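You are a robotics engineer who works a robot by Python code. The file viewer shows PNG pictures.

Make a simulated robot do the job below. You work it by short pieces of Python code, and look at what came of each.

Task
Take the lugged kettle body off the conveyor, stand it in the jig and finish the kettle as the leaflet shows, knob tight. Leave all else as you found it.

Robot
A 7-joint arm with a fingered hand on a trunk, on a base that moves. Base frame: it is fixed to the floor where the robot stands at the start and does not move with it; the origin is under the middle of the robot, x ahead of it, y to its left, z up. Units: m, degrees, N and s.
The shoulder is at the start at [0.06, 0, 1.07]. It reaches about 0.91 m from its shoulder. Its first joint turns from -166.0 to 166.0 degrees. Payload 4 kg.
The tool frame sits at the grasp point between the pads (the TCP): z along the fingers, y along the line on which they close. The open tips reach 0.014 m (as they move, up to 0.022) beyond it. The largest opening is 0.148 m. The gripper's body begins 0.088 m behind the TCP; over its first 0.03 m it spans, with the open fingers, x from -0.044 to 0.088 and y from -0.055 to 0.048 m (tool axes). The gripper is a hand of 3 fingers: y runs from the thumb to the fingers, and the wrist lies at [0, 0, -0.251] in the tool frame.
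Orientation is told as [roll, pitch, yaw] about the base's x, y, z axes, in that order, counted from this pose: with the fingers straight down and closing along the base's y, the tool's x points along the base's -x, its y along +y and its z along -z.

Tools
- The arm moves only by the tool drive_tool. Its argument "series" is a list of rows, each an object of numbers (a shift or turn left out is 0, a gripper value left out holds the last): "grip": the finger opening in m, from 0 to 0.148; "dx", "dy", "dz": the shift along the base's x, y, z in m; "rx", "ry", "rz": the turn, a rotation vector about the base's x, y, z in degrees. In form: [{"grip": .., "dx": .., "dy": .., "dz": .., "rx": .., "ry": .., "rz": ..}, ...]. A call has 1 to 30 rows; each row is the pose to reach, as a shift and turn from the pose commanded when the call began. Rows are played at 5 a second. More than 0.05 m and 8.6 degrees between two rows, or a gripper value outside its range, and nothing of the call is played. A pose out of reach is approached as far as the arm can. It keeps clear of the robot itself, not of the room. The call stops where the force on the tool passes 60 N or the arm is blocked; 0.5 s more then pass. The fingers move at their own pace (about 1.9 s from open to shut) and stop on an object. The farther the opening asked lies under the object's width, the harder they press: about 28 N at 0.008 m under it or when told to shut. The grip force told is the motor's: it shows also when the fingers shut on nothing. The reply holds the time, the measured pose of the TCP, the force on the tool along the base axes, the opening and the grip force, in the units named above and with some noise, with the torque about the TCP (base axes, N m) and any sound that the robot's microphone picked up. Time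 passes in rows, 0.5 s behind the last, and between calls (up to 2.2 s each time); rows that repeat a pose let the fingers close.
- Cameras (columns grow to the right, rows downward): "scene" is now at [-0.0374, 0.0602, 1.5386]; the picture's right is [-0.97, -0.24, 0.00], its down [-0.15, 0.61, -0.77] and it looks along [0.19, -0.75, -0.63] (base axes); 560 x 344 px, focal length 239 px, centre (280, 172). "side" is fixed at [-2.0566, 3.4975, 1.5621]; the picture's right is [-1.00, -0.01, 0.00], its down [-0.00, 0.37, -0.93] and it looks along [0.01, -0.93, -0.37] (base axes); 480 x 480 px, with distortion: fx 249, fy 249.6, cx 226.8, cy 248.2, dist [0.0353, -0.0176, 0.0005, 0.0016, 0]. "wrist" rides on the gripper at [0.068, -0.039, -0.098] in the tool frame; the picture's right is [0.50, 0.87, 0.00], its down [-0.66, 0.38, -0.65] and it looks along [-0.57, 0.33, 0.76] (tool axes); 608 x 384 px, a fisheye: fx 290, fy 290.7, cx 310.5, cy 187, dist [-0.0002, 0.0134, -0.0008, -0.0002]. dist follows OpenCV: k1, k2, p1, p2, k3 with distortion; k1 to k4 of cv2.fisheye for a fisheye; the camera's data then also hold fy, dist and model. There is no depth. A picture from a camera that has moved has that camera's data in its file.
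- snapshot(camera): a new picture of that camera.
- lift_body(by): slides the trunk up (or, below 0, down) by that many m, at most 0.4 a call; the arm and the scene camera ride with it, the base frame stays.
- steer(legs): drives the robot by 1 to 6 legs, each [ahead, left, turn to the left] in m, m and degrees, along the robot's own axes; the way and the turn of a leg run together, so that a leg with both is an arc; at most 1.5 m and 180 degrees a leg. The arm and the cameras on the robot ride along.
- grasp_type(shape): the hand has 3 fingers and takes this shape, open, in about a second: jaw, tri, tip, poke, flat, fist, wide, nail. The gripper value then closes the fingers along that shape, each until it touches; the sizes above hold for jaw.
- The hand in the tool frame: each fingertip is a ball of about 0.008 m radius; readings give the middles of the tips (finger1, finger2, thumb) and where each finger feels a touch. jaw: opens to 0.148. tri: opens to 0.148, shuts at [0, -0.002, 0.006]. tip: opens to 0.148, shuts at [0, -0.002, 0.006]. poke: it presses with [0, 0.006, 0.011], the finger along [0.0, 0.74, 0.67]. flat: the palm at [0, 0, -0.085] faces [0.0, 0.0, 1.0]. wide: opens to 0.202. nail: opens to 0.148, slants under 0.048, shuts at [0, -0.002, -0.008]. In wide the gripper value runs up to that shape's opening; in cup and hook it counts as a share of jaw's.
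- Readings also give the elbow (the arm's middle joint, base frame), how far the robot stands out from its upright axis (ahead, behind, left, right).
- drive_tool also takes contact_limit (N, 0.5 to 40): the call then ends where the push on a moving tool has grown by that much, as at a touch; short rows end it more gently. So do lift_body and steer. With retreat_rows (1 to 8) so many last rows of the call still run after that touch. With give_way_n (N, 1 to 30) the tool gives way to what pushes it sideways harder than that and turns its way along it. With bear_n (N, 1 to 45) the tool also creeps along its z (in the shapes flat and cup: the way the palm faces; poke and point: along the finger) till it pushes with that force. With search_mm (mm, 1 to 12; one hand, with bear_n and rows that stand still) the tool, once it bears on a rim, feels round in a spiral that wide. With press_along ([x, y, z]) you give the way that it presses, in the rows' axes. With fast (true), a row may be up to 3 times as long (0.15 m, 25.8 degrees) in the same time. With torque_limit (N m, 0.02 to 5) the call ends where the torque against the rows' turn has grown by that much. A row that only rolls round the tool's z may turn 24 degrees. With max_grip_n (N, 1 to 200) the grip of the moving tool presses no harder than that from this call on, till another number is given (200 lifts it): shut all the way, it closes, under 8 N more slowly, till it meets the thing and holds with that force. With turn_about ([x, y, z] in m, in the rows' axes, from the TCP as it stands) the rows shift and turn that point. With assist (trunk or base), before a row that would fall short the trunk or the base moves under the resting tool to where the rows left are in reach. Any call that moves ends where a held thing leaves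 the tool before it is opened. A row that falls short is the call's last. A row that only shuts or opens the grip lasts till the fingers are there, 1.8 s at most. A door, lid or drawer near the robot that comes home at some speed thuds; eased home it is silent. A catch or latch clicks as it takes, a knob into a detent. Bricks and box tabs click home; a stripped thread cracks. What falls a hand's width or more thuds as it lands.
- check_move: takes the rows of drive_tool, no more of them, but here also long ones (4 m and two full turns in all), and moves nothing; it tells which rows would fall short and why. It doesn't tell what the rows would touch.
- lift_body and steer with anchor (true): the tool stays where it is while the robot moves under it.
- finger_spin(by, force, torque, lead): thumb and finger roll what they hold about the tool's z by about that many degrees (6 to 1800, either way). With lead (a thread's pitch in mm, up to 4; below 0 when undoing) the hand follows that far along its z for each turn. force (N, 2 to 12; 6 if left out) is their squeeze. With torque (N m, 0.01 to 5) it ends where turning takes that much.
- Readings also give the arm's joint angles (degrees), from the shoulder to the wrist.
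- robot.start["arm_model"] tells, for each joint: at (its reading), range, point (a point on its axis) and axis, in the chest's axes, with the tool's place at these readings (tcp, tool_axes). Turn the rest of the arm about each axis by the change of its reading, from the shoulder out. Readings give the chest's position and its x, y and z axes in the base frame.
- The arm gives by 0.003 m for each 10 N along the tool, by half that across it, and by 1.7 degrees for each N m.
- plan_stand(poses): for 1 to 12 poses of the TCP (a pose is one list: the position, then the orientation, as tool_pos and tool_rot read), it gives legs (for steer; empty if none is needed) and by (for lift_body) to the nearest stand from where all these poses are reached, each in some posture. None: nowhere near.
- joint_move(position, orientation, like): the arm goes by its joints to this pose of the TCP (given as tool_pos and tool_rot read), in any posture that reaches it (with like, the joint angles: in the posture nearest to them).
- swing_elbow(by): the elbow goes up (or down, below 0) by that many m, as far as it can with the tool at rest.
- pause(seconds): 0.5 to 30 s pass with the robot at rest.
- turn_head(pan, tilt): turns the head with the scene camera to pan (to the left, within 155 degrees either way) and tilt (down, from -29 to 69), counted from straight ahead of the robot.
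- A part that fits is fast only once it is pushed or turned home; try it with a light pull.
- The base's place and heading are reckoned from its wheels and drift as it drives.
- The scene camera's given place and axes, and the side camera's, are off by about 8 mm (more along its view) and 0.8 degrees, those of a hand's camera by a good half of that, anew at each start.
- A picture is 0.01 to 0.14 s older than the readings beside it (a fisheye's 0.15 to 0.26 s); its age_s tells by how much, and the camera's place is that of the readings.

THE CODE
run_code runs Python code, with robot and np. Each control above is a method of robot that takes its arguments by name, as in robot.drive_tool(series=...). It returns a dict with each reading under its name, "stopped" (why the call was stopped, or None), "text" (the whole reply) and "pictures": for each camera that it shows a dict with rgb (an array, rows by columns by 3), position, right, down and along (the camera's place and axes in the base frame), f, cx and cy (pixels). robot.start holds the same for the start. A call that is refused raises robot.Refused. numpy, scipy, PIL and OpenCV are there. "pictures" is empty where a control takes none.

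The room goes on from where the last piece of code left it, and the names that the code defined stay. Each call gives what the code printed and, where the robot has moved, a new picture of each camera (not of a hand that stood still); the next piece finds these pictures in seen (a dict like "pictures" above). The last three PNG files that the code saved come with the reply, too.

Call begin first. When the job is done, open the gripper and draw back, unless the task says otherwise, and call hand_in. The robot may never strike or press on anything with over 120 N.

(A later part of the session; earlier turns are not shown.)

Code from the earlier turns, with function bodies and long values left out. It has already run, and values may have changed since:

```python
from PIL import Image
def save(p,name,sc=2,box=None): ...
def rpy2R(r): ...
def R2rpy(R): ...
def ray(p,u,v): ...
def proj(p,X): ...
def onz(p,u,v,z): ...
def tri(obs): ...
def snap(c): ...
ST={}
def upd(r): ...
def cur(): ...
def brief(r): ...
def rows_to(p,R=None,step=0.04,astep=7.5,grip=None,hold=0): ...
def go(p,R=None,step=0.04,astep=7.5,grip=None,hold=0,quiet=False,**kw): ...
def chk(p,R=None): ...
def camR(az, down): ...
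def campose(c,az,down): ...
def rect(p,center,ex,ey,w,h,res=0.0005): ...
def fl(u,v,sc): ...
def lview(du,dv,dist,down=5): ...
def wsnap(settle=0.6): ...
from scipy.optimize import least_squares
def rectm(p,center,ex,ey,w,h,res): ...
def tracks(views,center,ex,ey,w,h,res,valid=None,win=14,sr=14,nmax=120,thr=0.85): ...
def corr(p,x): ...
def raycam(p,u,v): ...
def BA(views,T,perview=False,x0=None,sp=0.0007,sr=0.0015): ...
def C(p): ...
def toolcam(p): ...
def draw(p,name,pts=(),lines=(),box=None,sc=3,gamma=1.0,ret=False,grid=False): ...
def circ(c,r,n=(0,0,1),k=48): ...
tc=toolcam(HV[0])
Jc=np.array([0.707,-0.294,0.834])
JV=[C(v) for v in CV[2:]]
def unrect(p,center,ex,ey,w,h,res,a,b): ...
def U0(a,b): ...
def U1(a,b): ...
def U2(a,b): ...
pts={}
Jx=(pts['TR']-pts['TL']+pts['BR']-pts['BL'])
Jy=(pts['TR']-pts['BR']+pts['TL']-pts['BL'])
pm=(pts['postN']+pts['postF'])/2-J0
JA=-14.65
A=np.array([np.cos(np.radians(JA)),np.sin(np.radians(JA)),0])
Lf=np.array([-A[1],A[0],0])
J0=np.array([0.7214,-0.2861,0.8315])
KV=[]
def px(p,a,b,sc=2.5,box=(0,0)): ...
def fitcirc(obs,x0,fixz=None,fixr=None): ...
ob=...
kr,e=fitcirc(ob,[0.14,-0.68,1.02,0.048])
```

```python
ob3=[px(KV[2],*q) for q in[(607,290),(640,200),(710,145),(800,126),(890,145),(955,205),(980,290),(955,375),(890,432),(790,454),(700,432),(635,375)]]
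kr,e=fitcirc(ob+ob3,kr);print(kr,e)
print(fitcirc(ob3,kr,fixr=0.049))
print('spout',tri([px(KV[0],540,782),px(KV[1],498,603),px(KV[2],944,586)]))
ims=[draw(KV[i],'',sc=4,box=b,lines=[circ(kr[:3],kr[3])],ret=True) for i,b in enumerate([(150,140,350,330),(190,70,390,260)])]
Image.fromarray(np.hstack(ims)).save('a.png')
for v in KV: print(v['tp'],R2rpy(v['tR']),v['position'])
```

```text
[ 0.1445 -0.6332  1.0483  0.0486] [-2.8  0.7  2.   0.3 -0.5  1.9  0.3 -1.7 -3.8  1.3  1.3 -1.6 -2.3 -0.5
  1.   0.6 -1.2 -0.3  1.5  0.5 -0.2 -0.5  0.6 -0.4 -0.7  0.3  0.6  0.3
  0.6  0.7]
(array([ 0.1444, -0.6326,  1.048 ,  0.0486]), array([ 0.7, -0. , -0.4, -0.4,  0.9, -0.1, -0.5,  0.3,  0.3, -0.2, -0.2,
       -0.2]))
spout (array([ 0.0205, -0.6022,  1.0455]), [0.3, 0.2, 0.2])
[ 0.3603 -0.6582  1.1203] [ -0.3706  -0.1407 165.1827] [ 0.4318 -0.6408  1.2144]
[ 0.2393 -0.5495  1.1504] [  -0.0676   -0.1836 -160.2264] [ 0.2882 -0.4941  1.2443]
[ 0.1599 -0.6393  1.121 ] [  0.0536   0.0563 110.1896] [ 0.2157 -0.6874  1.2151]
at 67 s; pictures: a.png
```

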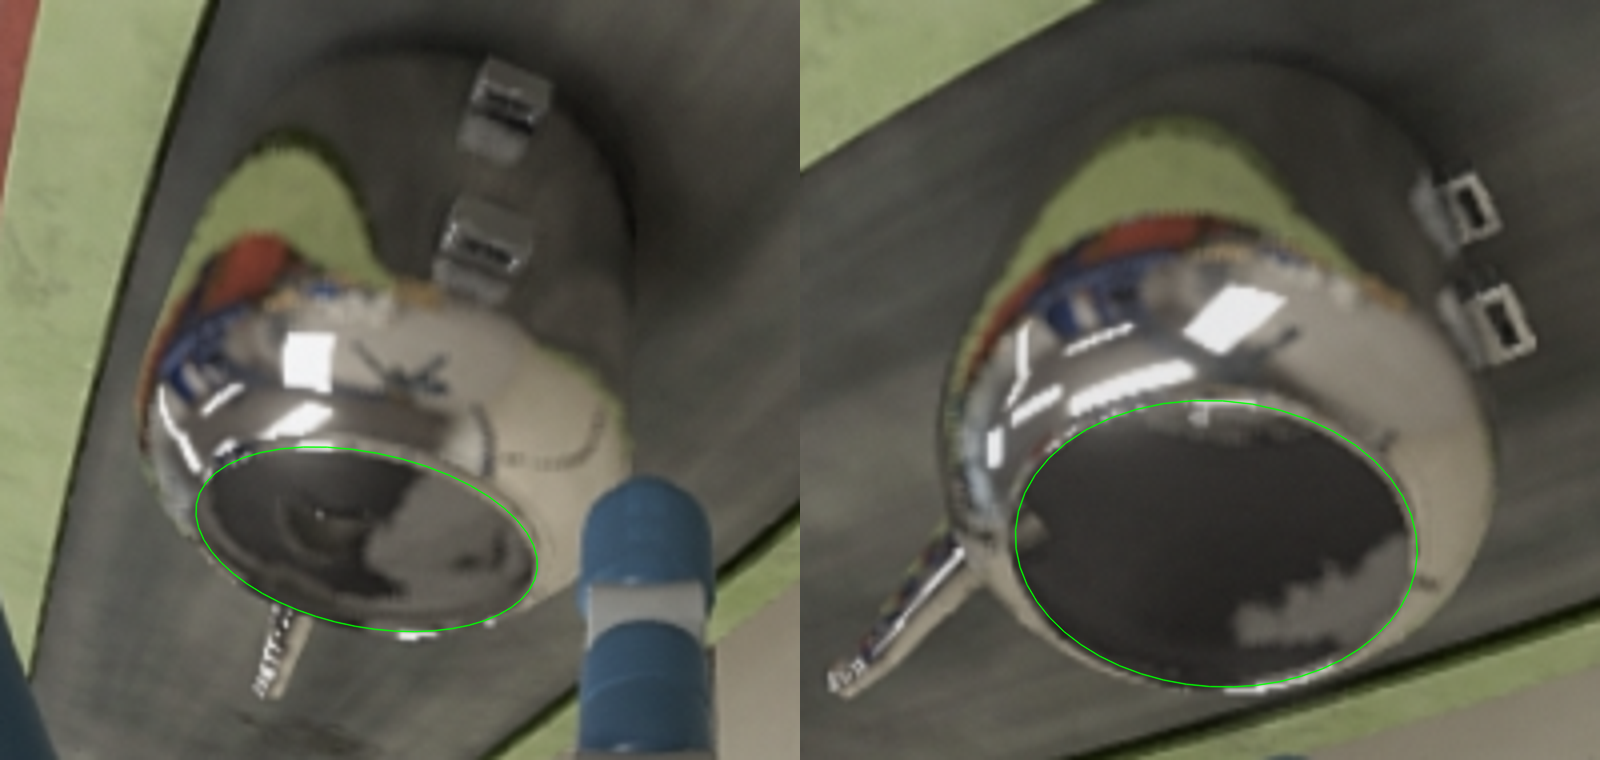

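```python
K0=np.array([0.1445,-0.633])
ims=[draw(KV[i],'',sc=4,box=b,gamma=0.7,lines=[circ([*K0,z],r) for z,r in[(0.90,0.075),(1.01,0.075),(1.03,0.068)]],ret=True) for i,b in enumerate([(150,140,350,330),(190,70,390,260)])]
Image.fromarray(np.hstack(ims)).save('a.png')
r=upd(robot.grasp_type(shape='wide'));print(r['text'])
```

```text
time: 67.9
tool_pos: [0.1592, -0.6384, 1.1212]
tool_rot: [0.1, 0.0, 110.2]
force: [-0.8, 0.5, -0.1]
moment: [0.0, 0.0, -0.01]
finger_gap: 0.2011
grasp_force: 0.0
shape: wide
fingertips: [[0.0956, 0.0555, -0.0111], [-0.0944, 0.0552, -0.0112], [0.0002, -0.1088, -0.0141]]
joint angles: [84.3, 34.4, -6.7, 64.9, 3.7, 80.8, 55.8]
elbow: [0.2349, -0.3249, 1.3849]
trunk travel left (down, up): [-0.565, 0.025]
robot x, y, heading: [0.2123, -0.0896, -13.5]
stands out: [0.261, 0.332, 0.343, 0.666]
chest position: [0.2118, -0.0913, 1.1299]
chest axes: [[0.9724, -0.2335, 0.0], [0.2335, 0.9724, 0.0001], [-0.0001, -0.0001, 1.0]]
head pan, tilt: [-65.0, 45.1]
at 68 s; pictures: scene, wrist, side, a.png
```

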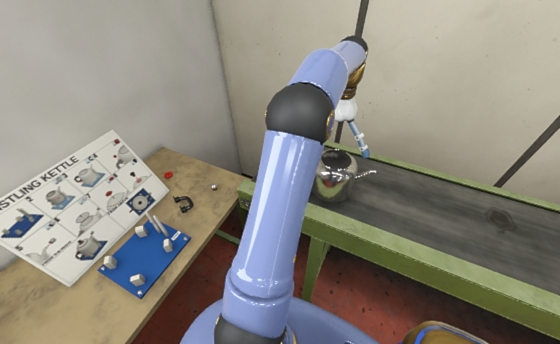

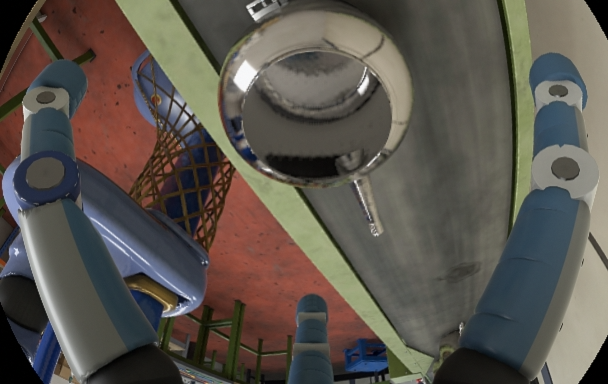

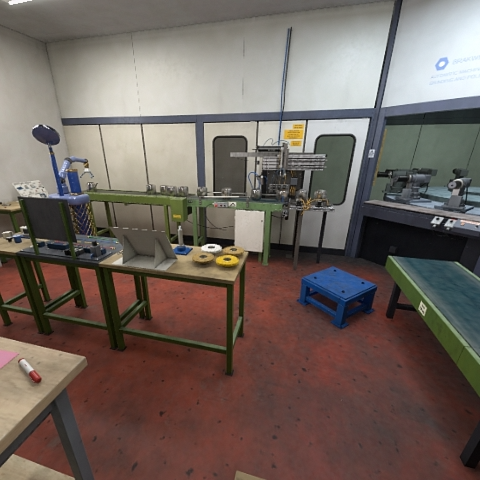

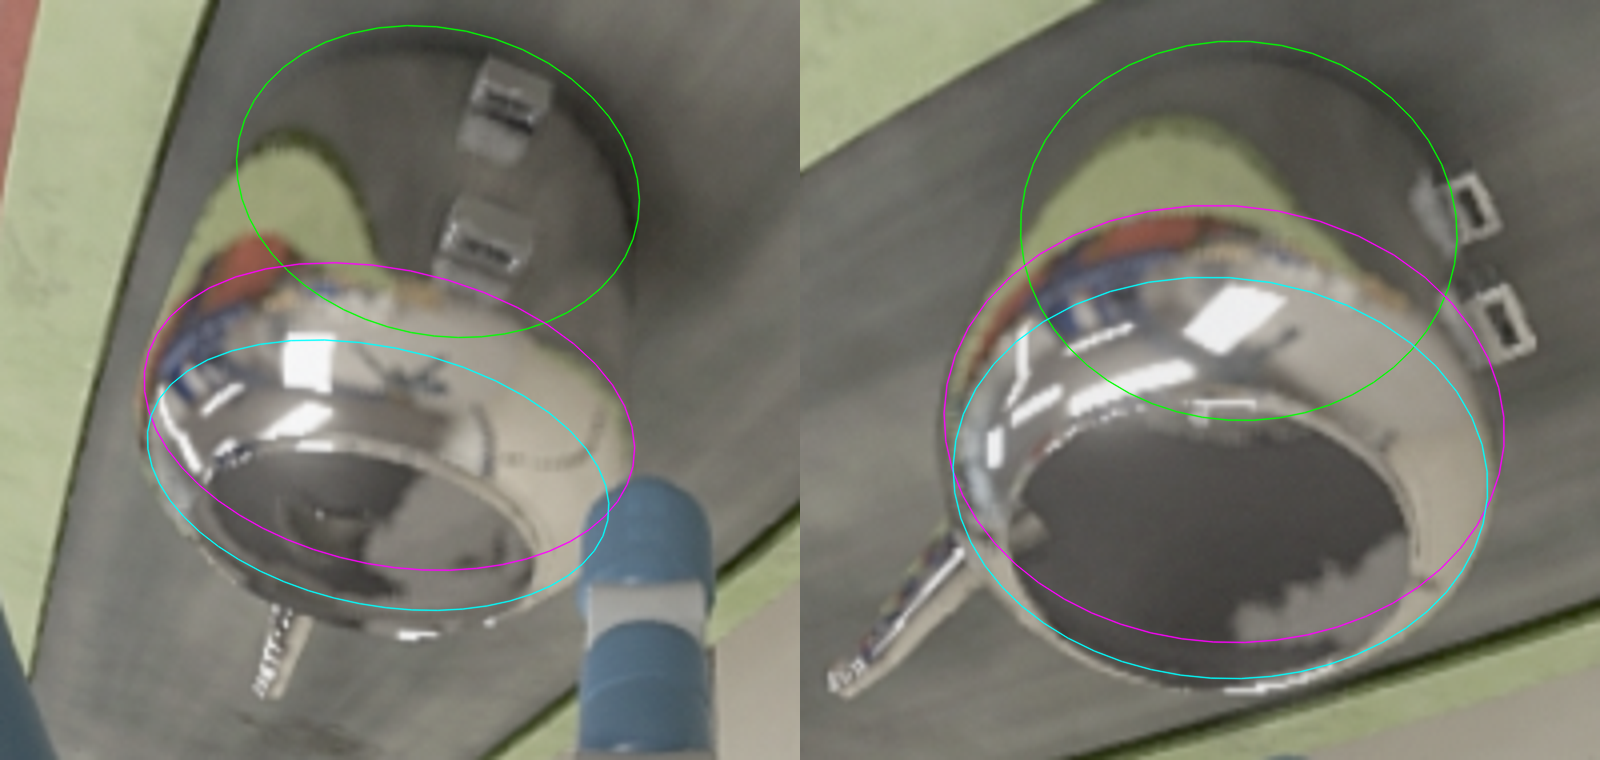

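```python
def fj(u,v,off=0.0105):
    o,d=ray(tc,u,v); e=np.array([np.cos(np.radians(30)),np.sin(np.radians(30)),0]); n=np.array([e[1],-e[0],0])
    X=o+d*(off-o@n)/(d@n); return np.array([X@e,X[2]])
print('jaw open DIP',fj(503,93,0.009),'PIP',fj(529,164,0.011),'base',fj(492,375,0.0))
print('wide DIP',fj(557,90,0.009),'PIP',fj(563,170,0.011),'base',fj(492,375,0.0))
FW=[]
for g in (0.17,0.15):
    r=upd(robot.drive_tool(series=[{'grip':g}]));print(r['fingertips'],r['finger_gap']);FW.append(snap('wrist'))
r=upd(robot.drive_tool(series=[{'grip':0.195}]))
Image.fromarray(np.hstack([w['rgb'] for w in FW])).save('a.png')
```

```text
jaw open DIP [ 0.077  -0.0172] PIP [ 0.0651 -0.05  ] base [ 0.0406 -0.087 ]
wide DIP [ 0.0923 -0.0272] PIP [ 0.0712 -0.0559] base [ 0.0406 -0.087 ]
[[0.0798, 0.0463, 0.0], [-0.0815, 0.046, -0.0013], [0.0002, -0.092, -0.0011]] 0.1691
[[0.0711, 0.0411, 0.006], [-0.0699, 0.0407, 0.006], [-0.0008, -0.0832, 0.0062]] 0.148
at 72 s; pictures: scene, wrist, side, a.png
```

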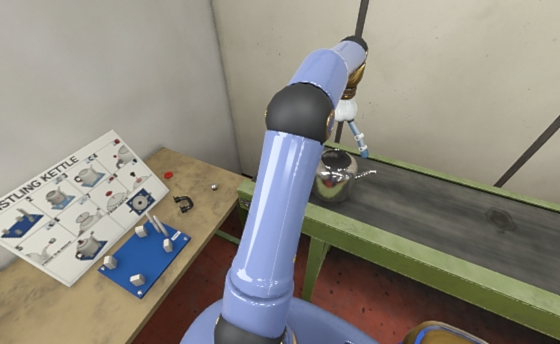

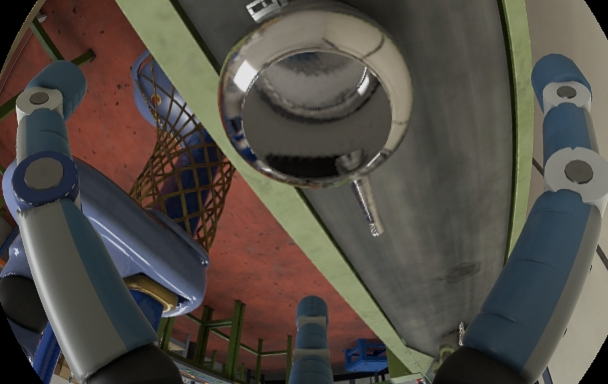

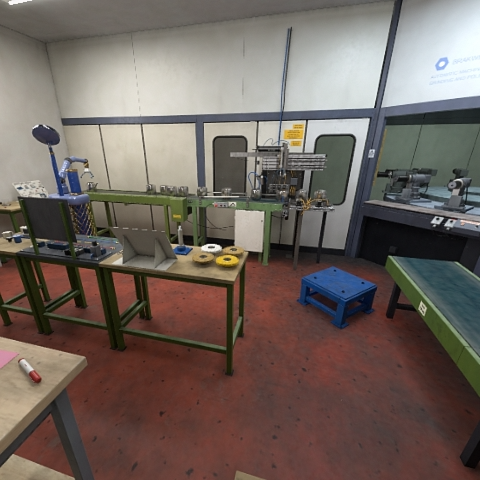

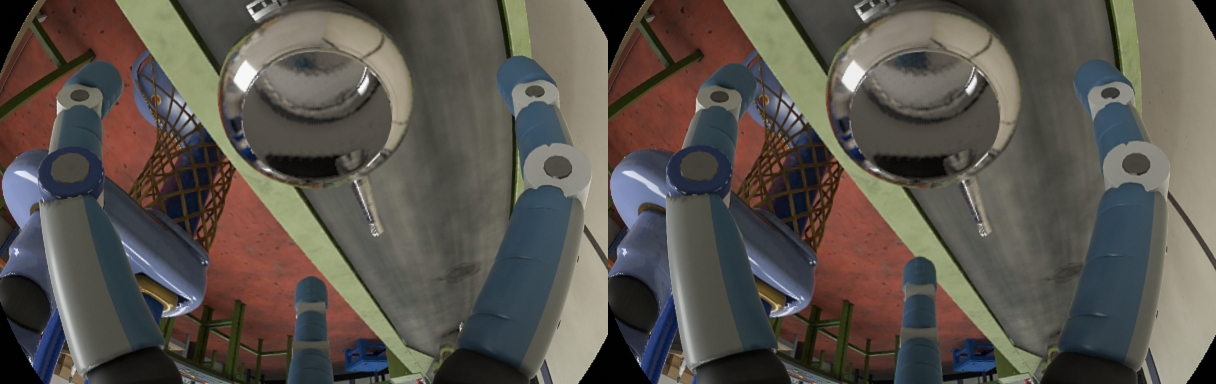

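```python
go([*K0,1.10],[0,0,102],quiet=True)
r=go([*K0,1.04],[0,0,102],step=0.01,contact_limit=5)
KV.append(C(wsnap()))
draw(KV[-1],'a.png',sc=2.5,lines=[circ([*K0,1.048],0.0486),circ([*K0,1.012],0.075)])
```

```text
t 76.0 pos [0.1453, -0.6348, 1.0397] rot [0.0, 0.1, 101.9] F [-0.1, -0.1, 0.0] M [0.0, -0.01, -0.01] gap 0.1937 gf 0.0 stop None
   >> joints allow a turn about the tool's z of: [140.0, -260.0]
at 77 s; pictures: scene, wrist, side, a.png
```

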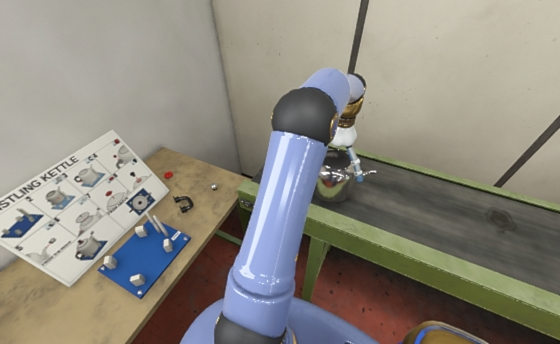

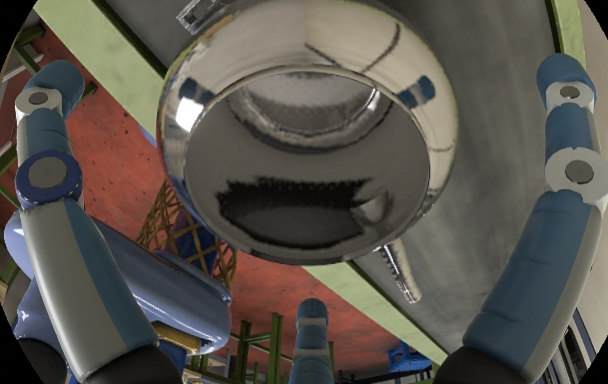

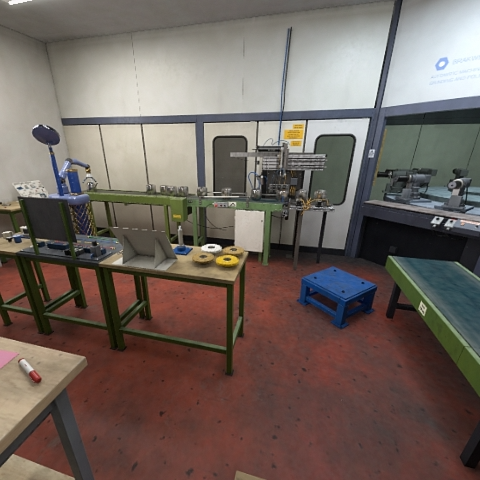

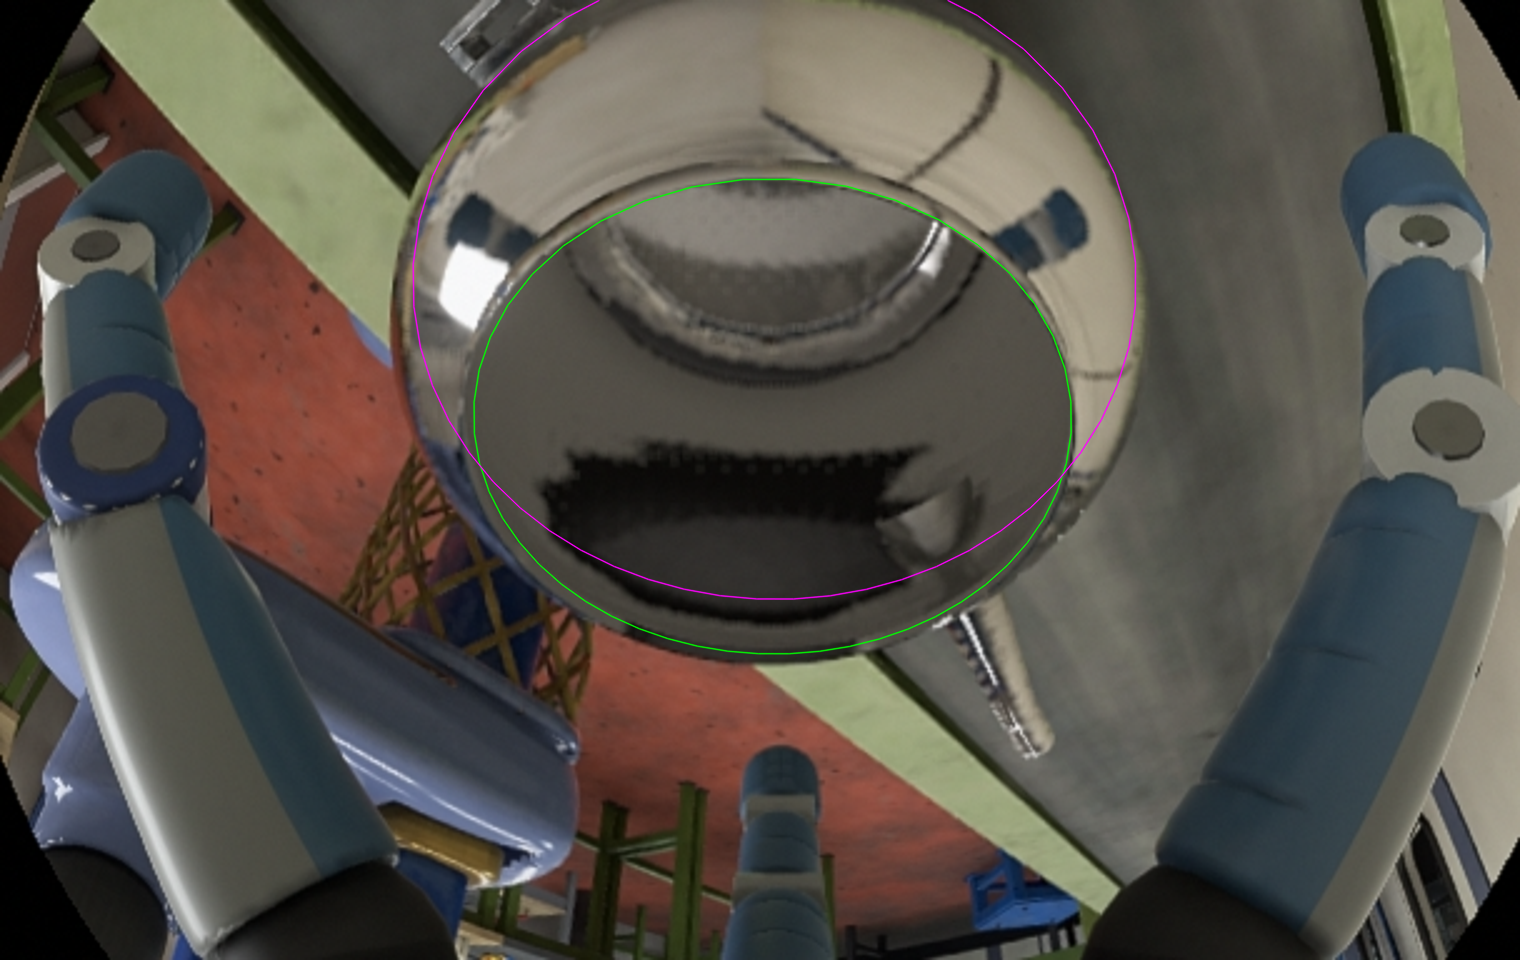

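```python
r=go([0.1445,-0.6328,1.016],[0,0,102],step=0.008,contact_limit=5)
r=upd(robot.drive_tool(series=[{'grip':0.175},{'grip':0.165},{'grip':0.158}]));brief(r);print(r['fingertips'])
r=upd(robot.drive_tool(series=[{'grip':0.135}]*4));brief(r);print(r['fingertips'])
```

```text
t 78.1 pos [0.1433, -0.6307, 1.016] rot [-0.1, -0.1, 102.3] F [0.4, -0.1, -0.4] M [-0.03, -0.02, -0.02] gap 0.1937 gf 0.1 stop None
   >> joints allow a turn about the tool's z of: [140.0, -270.0]
t 84.8 pos [0.1432, -0.6309, 1.0157] rot [-0.1, 0.0, 102.2] F [0.3, 0.2, 0.5] M [0.01, 0.0, 0.01] gap 0.1523 gf 0.1 stop None
   >> mean force: [0.0, 0.04, 0.06]
   >> joints allow a turn about the tool's z of: [140.0, -270.0]
[[0.0755, 0.042, 0.003], [-0.0756, 0.042, 0.0037], [0.0, -0.0855, 0.0041]]
t 86.5 pos [0.1428, -0.6311, 1.0165] rot [0.0, 0.0, 102.3] F [-2.2, -1.9, 3.1] M [-0.09, -0.04, -0.01] gap 0.1424 gf 26.7 stop None
   >> mean force: [-0.86, -1.1, 1.09]
   >> touch: [[0.0636, 0.037, 0.0079], [-0.0629, 0.0364, 0.0064], [-0.0004, -0.0757, 0.0056]]
   >> joints allow a turn about the tool's z of: [140.0, -270.0]
[[0.0674, 0.0381, 0.0063], [-0.0673, 0.0391, 0.007], [0.0003, -0.0807, 0.0063]]
at 87 s; pictures: scene, wrist, side
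```

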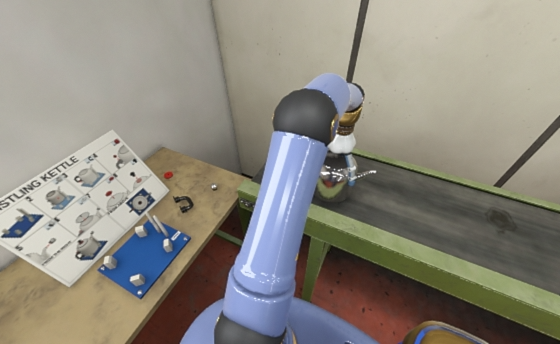

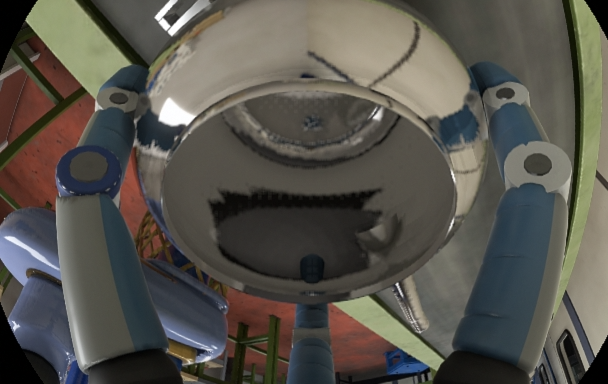

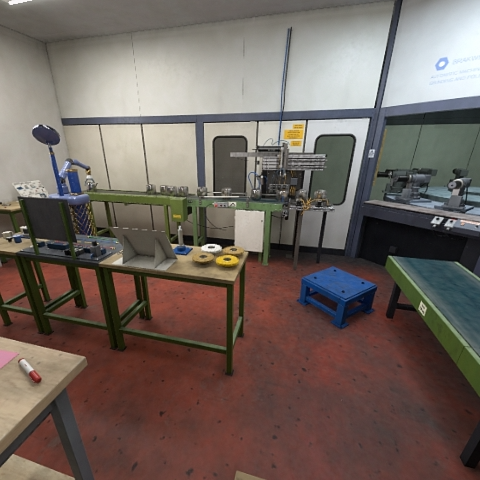

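```python
Wg=C(wsnap())
r=upd(robot.drive_tool(series=[{'dz':z} for z in (0.003,0.007,0.012,0.02,0.02,0.02,0.02)]));brief(r)
Wg2=C(wsnap())
Image.fromarray(np.hstack([Wg['rgb'],Wg2['rgb']])).save('a.png')
```

```text
t 88.6 pos [0.1436, -0.632, 1.0352] rot [0.0, -0.1, 102.1] F [0.3, 0.5, -4.1] M [0.0, -0.02, 0.02] gap 0.1425 gf 27.4 stop None
   >> mean force: [-0.03, -0.08, -3.72]
   >> touch: [[0.0642, 0.0369, 0.0069], [-0.0644, 0.0361, 0.0067], [0.0, -0.0755, 0.0069]]
   >> joints allow a turn about the tool's z of: [140.0, -270.0]
at 89 s; pictures: scene, wrist, side, a.png
```

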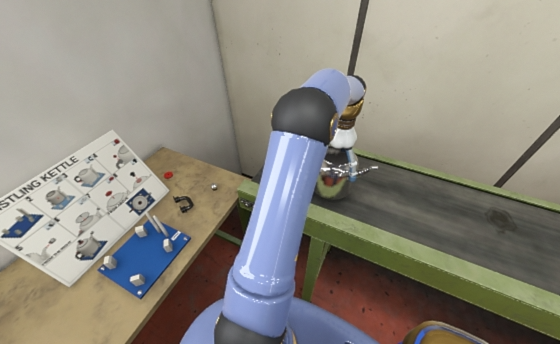

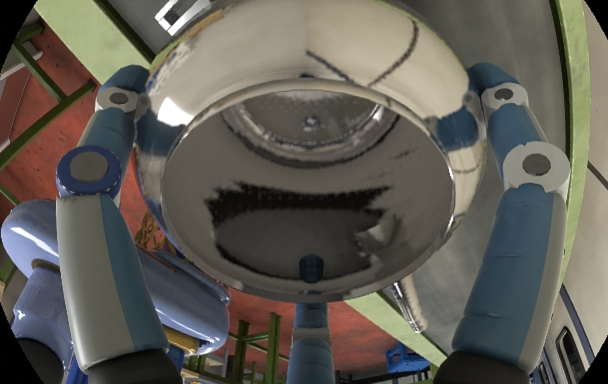

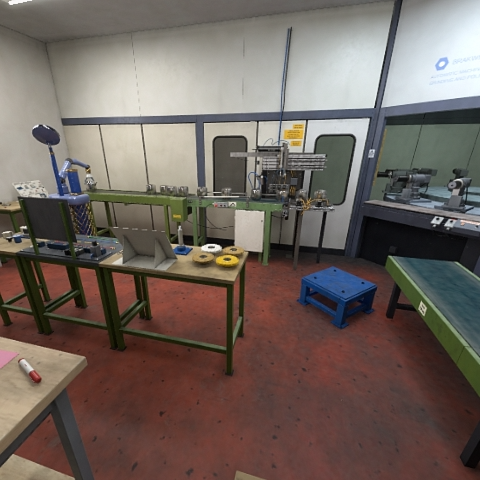

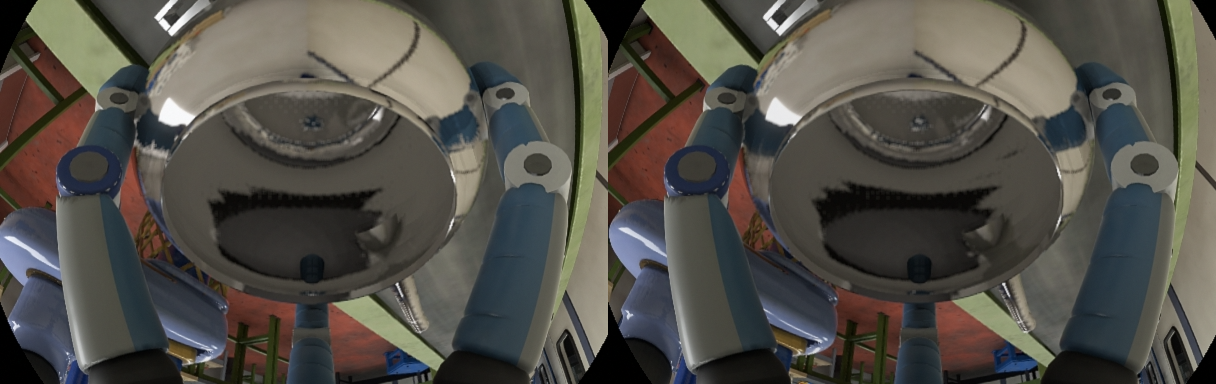

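```python
go([0.1445,-0.62,1.13],[0,0,102],step=0.015,quiet=True)
go([0.48,-0.52,1.13],[0,0,146],step=0.025,astep=4,quiet=True)
upd(robot.turn_head(pan=-15,tilt=50))
r=go([J0[0],J0[1],1.11],[0,0,190.3],step=0.025,astep=4)
Wj=C(wsnap());print(ST['joint angles'])
def intool(W):
    q=toolcam(W);return q
Tj=intool(Wj)
draw(Wj,'a.png',sc=2.5,grid=True,lines=[circ(Wj['tp']+[0,0,0.032],0.0486)],pts=[pts['postN'],pts['postF'],pts['TL'],pts['TR'],pts['BL'],pts['BR']])
```

```text
t 99.6 pos [0.7215, -0.2859, 1.1104] rot [0.1, 0.1, -169.9] F [0.2, 0.0, -3.8] M [0.02, 0.04, 0.02] gap 0.1425 gf 27.8 stop None
   >> touch: [[0.0642, 0.0371, 0.008], [-0.0628, 0.0374, 0.0066], [0.0, -0.0745, 0.008]]
   >> joints allow a turn about the tool's z of: [110.0, -270.0]
[26.8, 25.0, 25.8, 84.6, -11.2, 72.8, 66.6]
at 100 s; pictures: scene, wrist, side, a.png
```

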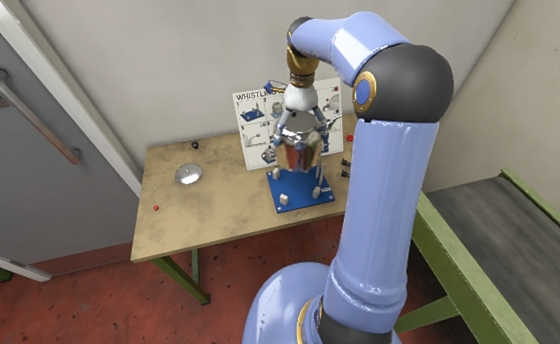

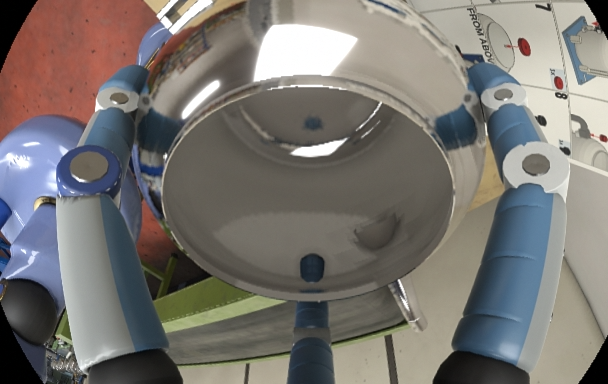

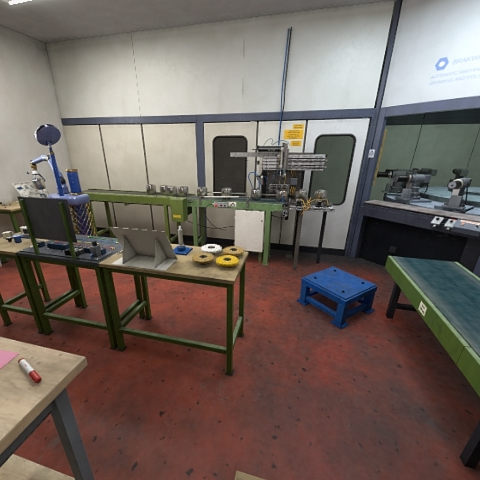

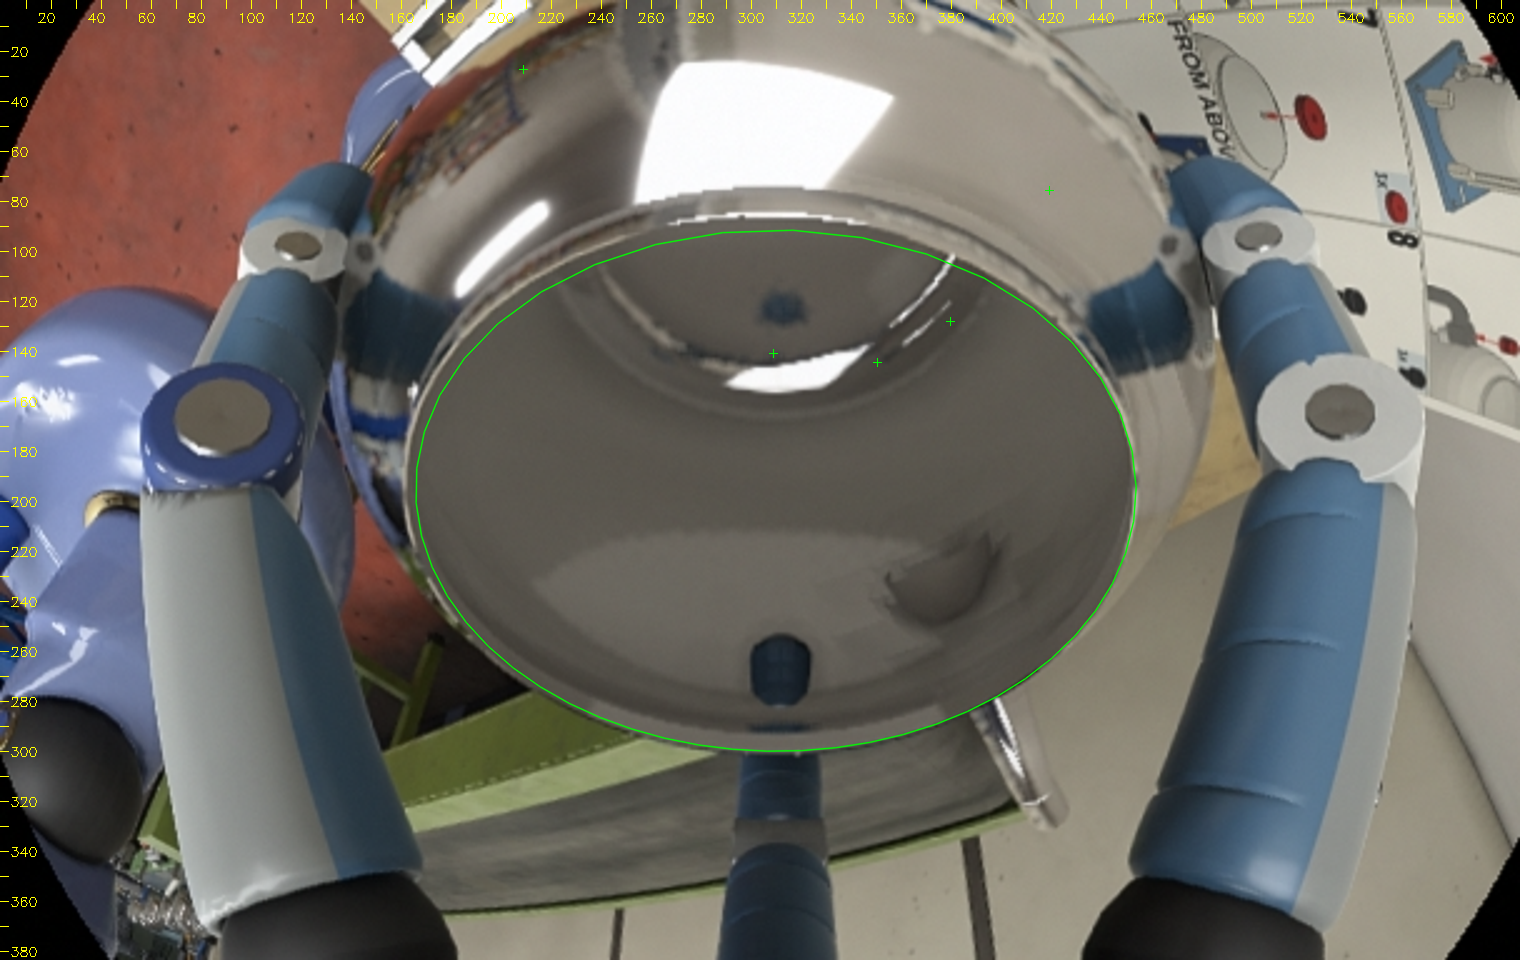

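```python
obj=[px(Wj,*q) for q in[(410,490),(470,345),(600,255),(780,222),(960,255),(1080,345),(1131,490),(1075,630),(930,725),(780,750),(620,720),(470,620)]]
kc,e=fitcirc(obj,[*Wj['tp'][:2],1.142,0.0486],fixr=0.0486);print(kc,Wj['tp'],e)
sp=onz(*px(Wj,1052,822),kc[2]-0.0025)-kc[:3];print(sp,np.linalg.norm(sp[:2]),np.degrees(np.arctan2(sp[1],sp[0])))
lg=onz(*px(Wj,430,44),kc[2]-0.0445)-kc[:3];print(lg,np.linalg.norm(lg[:2]),np.degrees(np.arctan2(lg[1],lg[0]))-180)
```

```text
[ 0.7219 -0.2849  1.1417  0.0486] [ 0.7215 -0.2855  1.1101] [ 1.5 -0.8 -0.5 -0.2  1.6  0.1 -1.6 -0.   1.1  1.  -0.6 -1.1]
[-0.0351 -0.1227 -0.0025] 0.12762421796205722 -105.97175210429931
[ 0.0167  0.0801 -0.0445] 0.08179135323302324 -101.76438945126172
at 100 s; pictures: none, as the robot has not moved
```

```python
tg=np.array([J0[0]-0.0004,J0[1]-0.0006])
r=go([*tg,1.02],[0,0,191.2],step=0.012,contact_limit=5)
if not r['stopped']:
    r=go([*tg,0.975],[0,0,191.2],step=0.004,contact_limit=4)
S=snap('scene');save(S,'a.png',6,(240,110,380,230))
```

```text
t 104.3 pos [0.7223, -0.2861, 1.0186] rot [0.0, -0.1, -168.4] F [0.2, -0.8, -3.5] M [0.04, 0.0, 0.01] gap 0.1426 gf 25.6 stop None
   >> touch: [[0.064, 0.037, 0.0071], [-0.0626, 0.0372, 0.0072], [0.0005, -0.075, 0.0066]]
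   >> joints allow a turn about the tool's z of: [160.0, -270.0]
t 107.0 pos [0.7207, -0.2858, 0.9763] rot [0.0, 0.0, -169.0] F [0.0, 0.6, -3.2] M [0.06, -0.01, -0.01] gap 0.142 gf 24.3 stop None
   >> touch: [[0.0642, 0.0366, 0.0066], [-0.0629, 0.0358, 0.0074], [-0.0002, -0.0759, 0.0068]]
   >> joints allow a turn about the tool's z of: [160.0, -270.0]
at 107 s; pictures: scene, wrist, side, a.png
```

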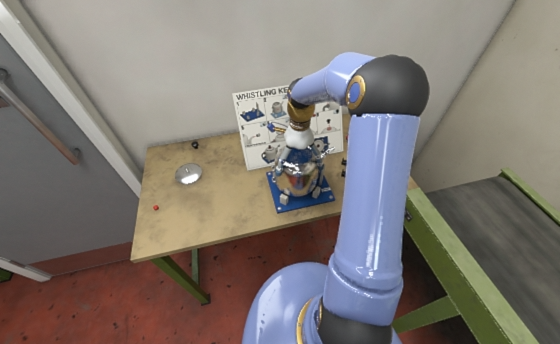

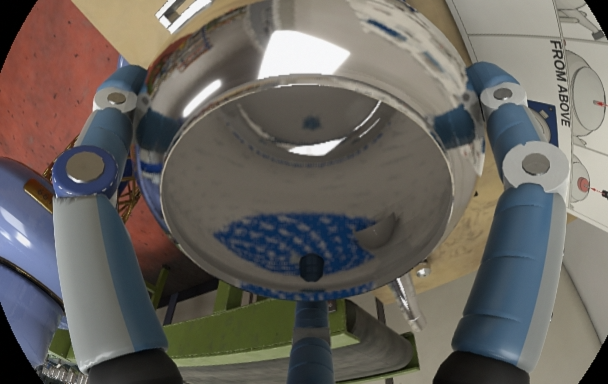

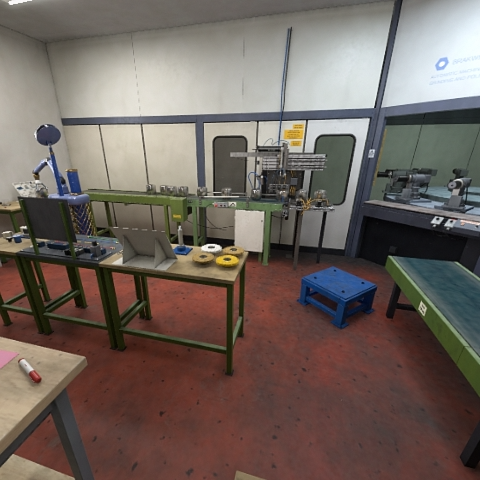

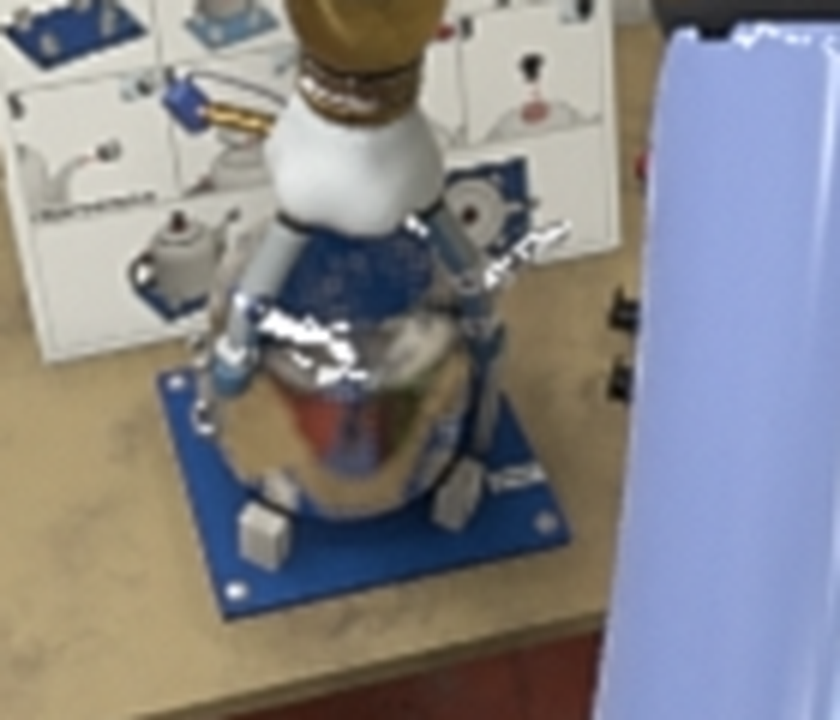

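```python
r=upd(robot.drive_tool(series=[{'dz':-0.002*i} for i in range(1,21)],contact_limit=5));brief(r)
r=upd(robot.pause(seconds=1));brief(r)
```

```text
t 110.5 pos [0.7201, -0.2883, 0.9503] rot [0.0, 0.2, -168.9] F [0.2, 0.1, -0.9] M [0.01, -0.09, -0.02] gap 0.142 gf 24.4 stop stopped in row 15: the force on the tool changed by as much as was asked; the commanded pose now lies on the row's line, as far along as the tool got
   >> touch: [[0.064, 0.0366, 0.0069], [-0.0628, 0.0356, 0.0071], [0.0006, -0.0757, 0.0074]]
   >> joints allow a turn about the tool's z of: [160.0, -270.0]
   >> stopped in row 15: the force on the tool changed by as much as was asked; the commanded pose now lies on the row's line, as far along as the tool got
t 111.5 pos [0.7201, -0.2883, 0.9503] rot [0.0, 0.1, -168.9] F [0.3, -0.4, -1.6] M [0.02, -0.08, 0.02] gap 0.142 gf 24.6 stop None
   >> mean force: [-0.27, -0.23, -2.29]
   >> touch: [[0.0638, 0.0371, 0.0064], [-0.0626, 0.0359, 0.0073], [-0.0005, -0.0761, 0.0074]]
at 112 s; pictures: scene, wrist, side
```

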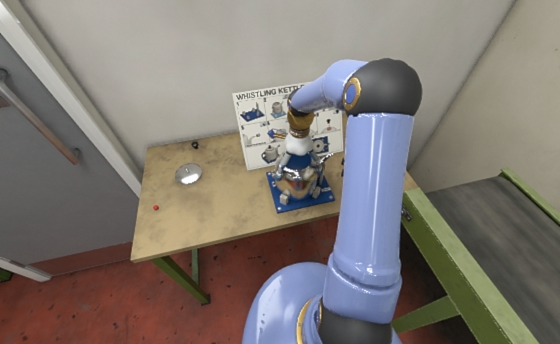

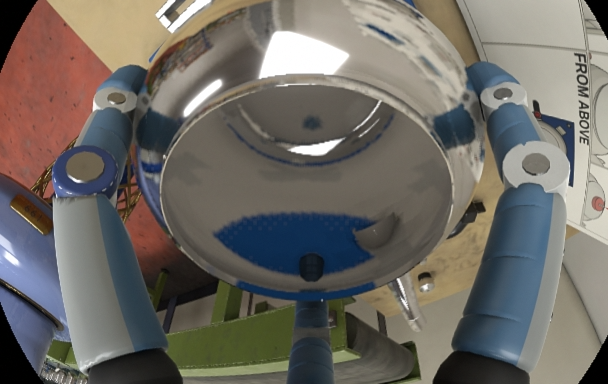

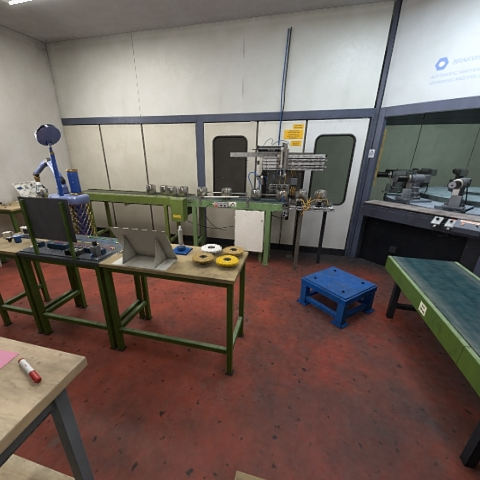

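```python
r=upd(robot.drive_tool(series=[{'dz':-0.0005},{'dz':-0.001},{'dz':-0.001},{'dz':-0.001}]));brief(r)
r=upd(robot.drive_tool(series=[{'grip':0.155},{'grip':0.185}]));brief(r)
r=go([*tg,1.07],None,step=0.015,contact_limit=6)
BV=[C(wsnap())]
draw(BV[0],'a.png',sc=2.5,lines=[circ([*J0[:2],0.981],0.0486)])
```

```text
t 112.8 pos [0.72, -0.2884, 0.9501] rot [0.0, 0.2, -168.9] F [-0.1, 0.2, -0.2] M [0.05, -0.1, -0.03] gap 0.142 gf 24.4 stop None
   >> mean force: [-0.83, -0.17, -0.34]
   >> touch: [[0.0642, 0.0371, 0.0067], [-0.0635, 0.0353, 0.0062], [0.0, -0.076, 0.0072]]
   >> joints allow a turn about the tool's z of: [160.0, -270.0]
t 115.4 pos [0.7202, -0.2884, 0.95] rot [0.0, -0.1, -168.9] F [-0.4, -0.1, -0.1] M [-0.01, 0.01, 0.0] gap 0.1853 gf 0.1 stop None
   >> mean force: [-0.11, 0.08, -0.03]
   >> joints allow a turn about the tool's z of: [160.0, -270.0]
t 120.7 pos [0.7222, -0.2863, 1.0693] rot [0.0, -0.1, -168.9] F [-0.2, -0.3, 0.5] M [0.0, 0.0, 0.0] gap 0.1853 gf 0.1 stop None
   >> joints allow a turn about the tool's z of: [120.0, -270.0]
at 121 s; pictures: scene, wrist, side, a.png
```

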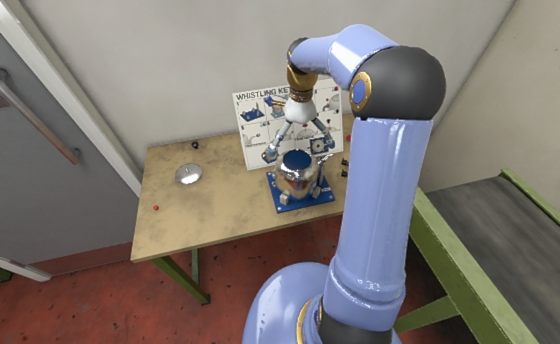

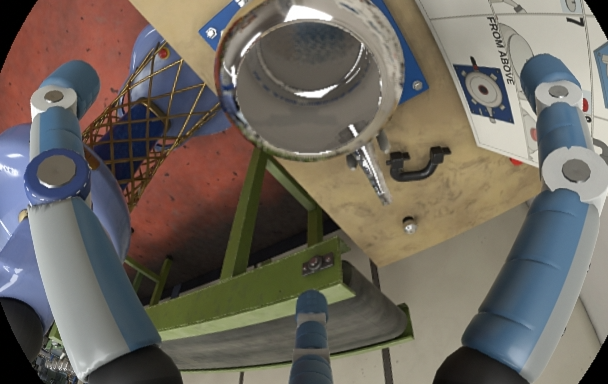

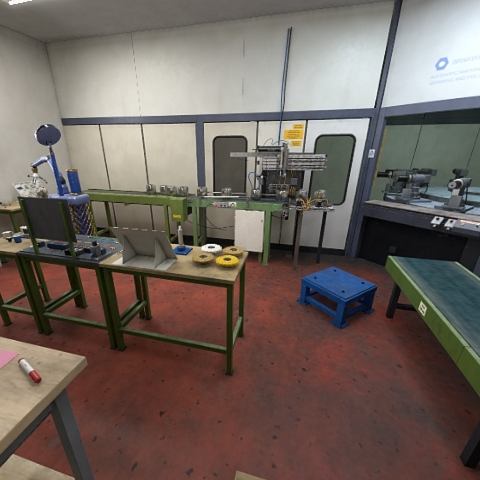

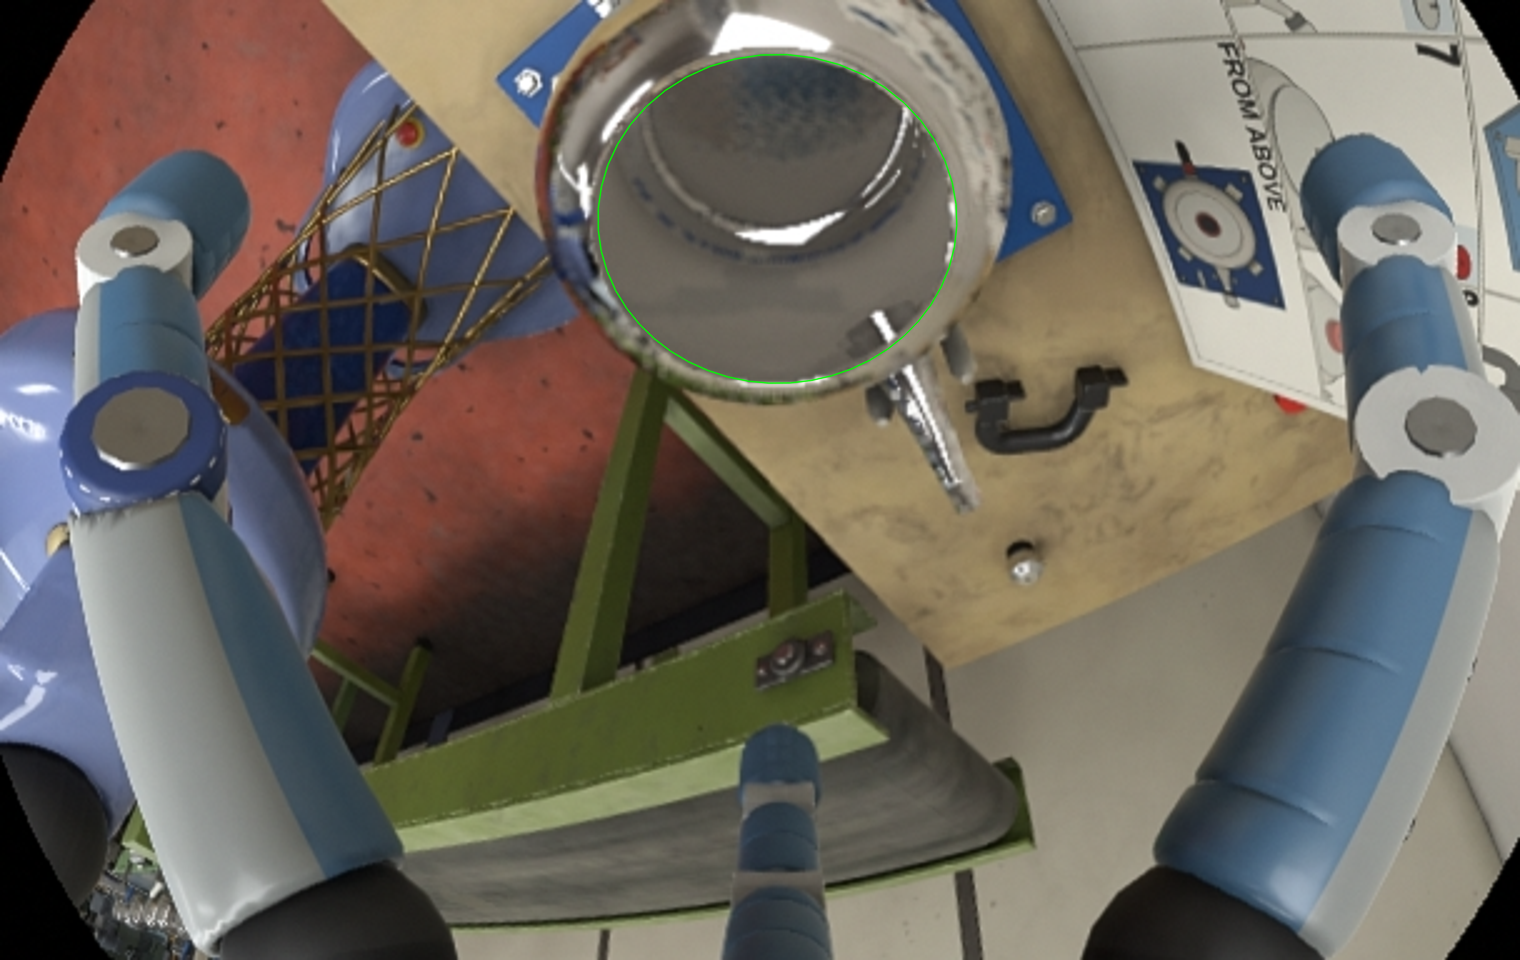

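```python
go([0.70,-0.20,1.09],[0,0,225],quiet=True)
upd(robot.grasp_type(shape='jaw'))
FW=[]
for shp,g in (('jaw',0.05),('jaw',0.024),('tip',0.024),('nail',0.024)):
    if ST['shape']!=shp: upd(robot.grasp_type(shape=shp))
    r=upd(robot.drive_tool(series=[{'grip':g}]));print(shp,r['fingertips'],r['finger_gap']);FW.append(wsnap())
    if shp=='jaw': S=snap('scene')
Image.fromarray(np.vstack([np.hstack([w['rgb'] for w in FW[:2]]),np.hstack([w['rgb'] for w in FW[2:]])])).save('a.png')
save(S,'b.png',6,(200,60,340,200))
```

```text
jaw [[0.0264, 0.0157, 0.0048], [-0.026, 0.0163, 0.0062], [0.0003, -0.0337, 0.006]] 0.0504
jaw [[0.0163, 0.0093, 0.0061], [-0.0149, 0.0087, 0.0057], [0.0001, -0.0186, 0.0049]] 0.0221
tip [[0.015, 0.0081, 0.0054], [-0.0149, 0.0076, 0.0051], [-0.0007, -0.0199, 0.0055]] 0.0253
nail [[0.015, 0.0085, -0.0094], [-0.0147, 0.009, -0.009], [0.0009, -0.0209, -0.009]] 0.0247
at 137 s; pictures: scene, wrist, side, a.png, b.png
```

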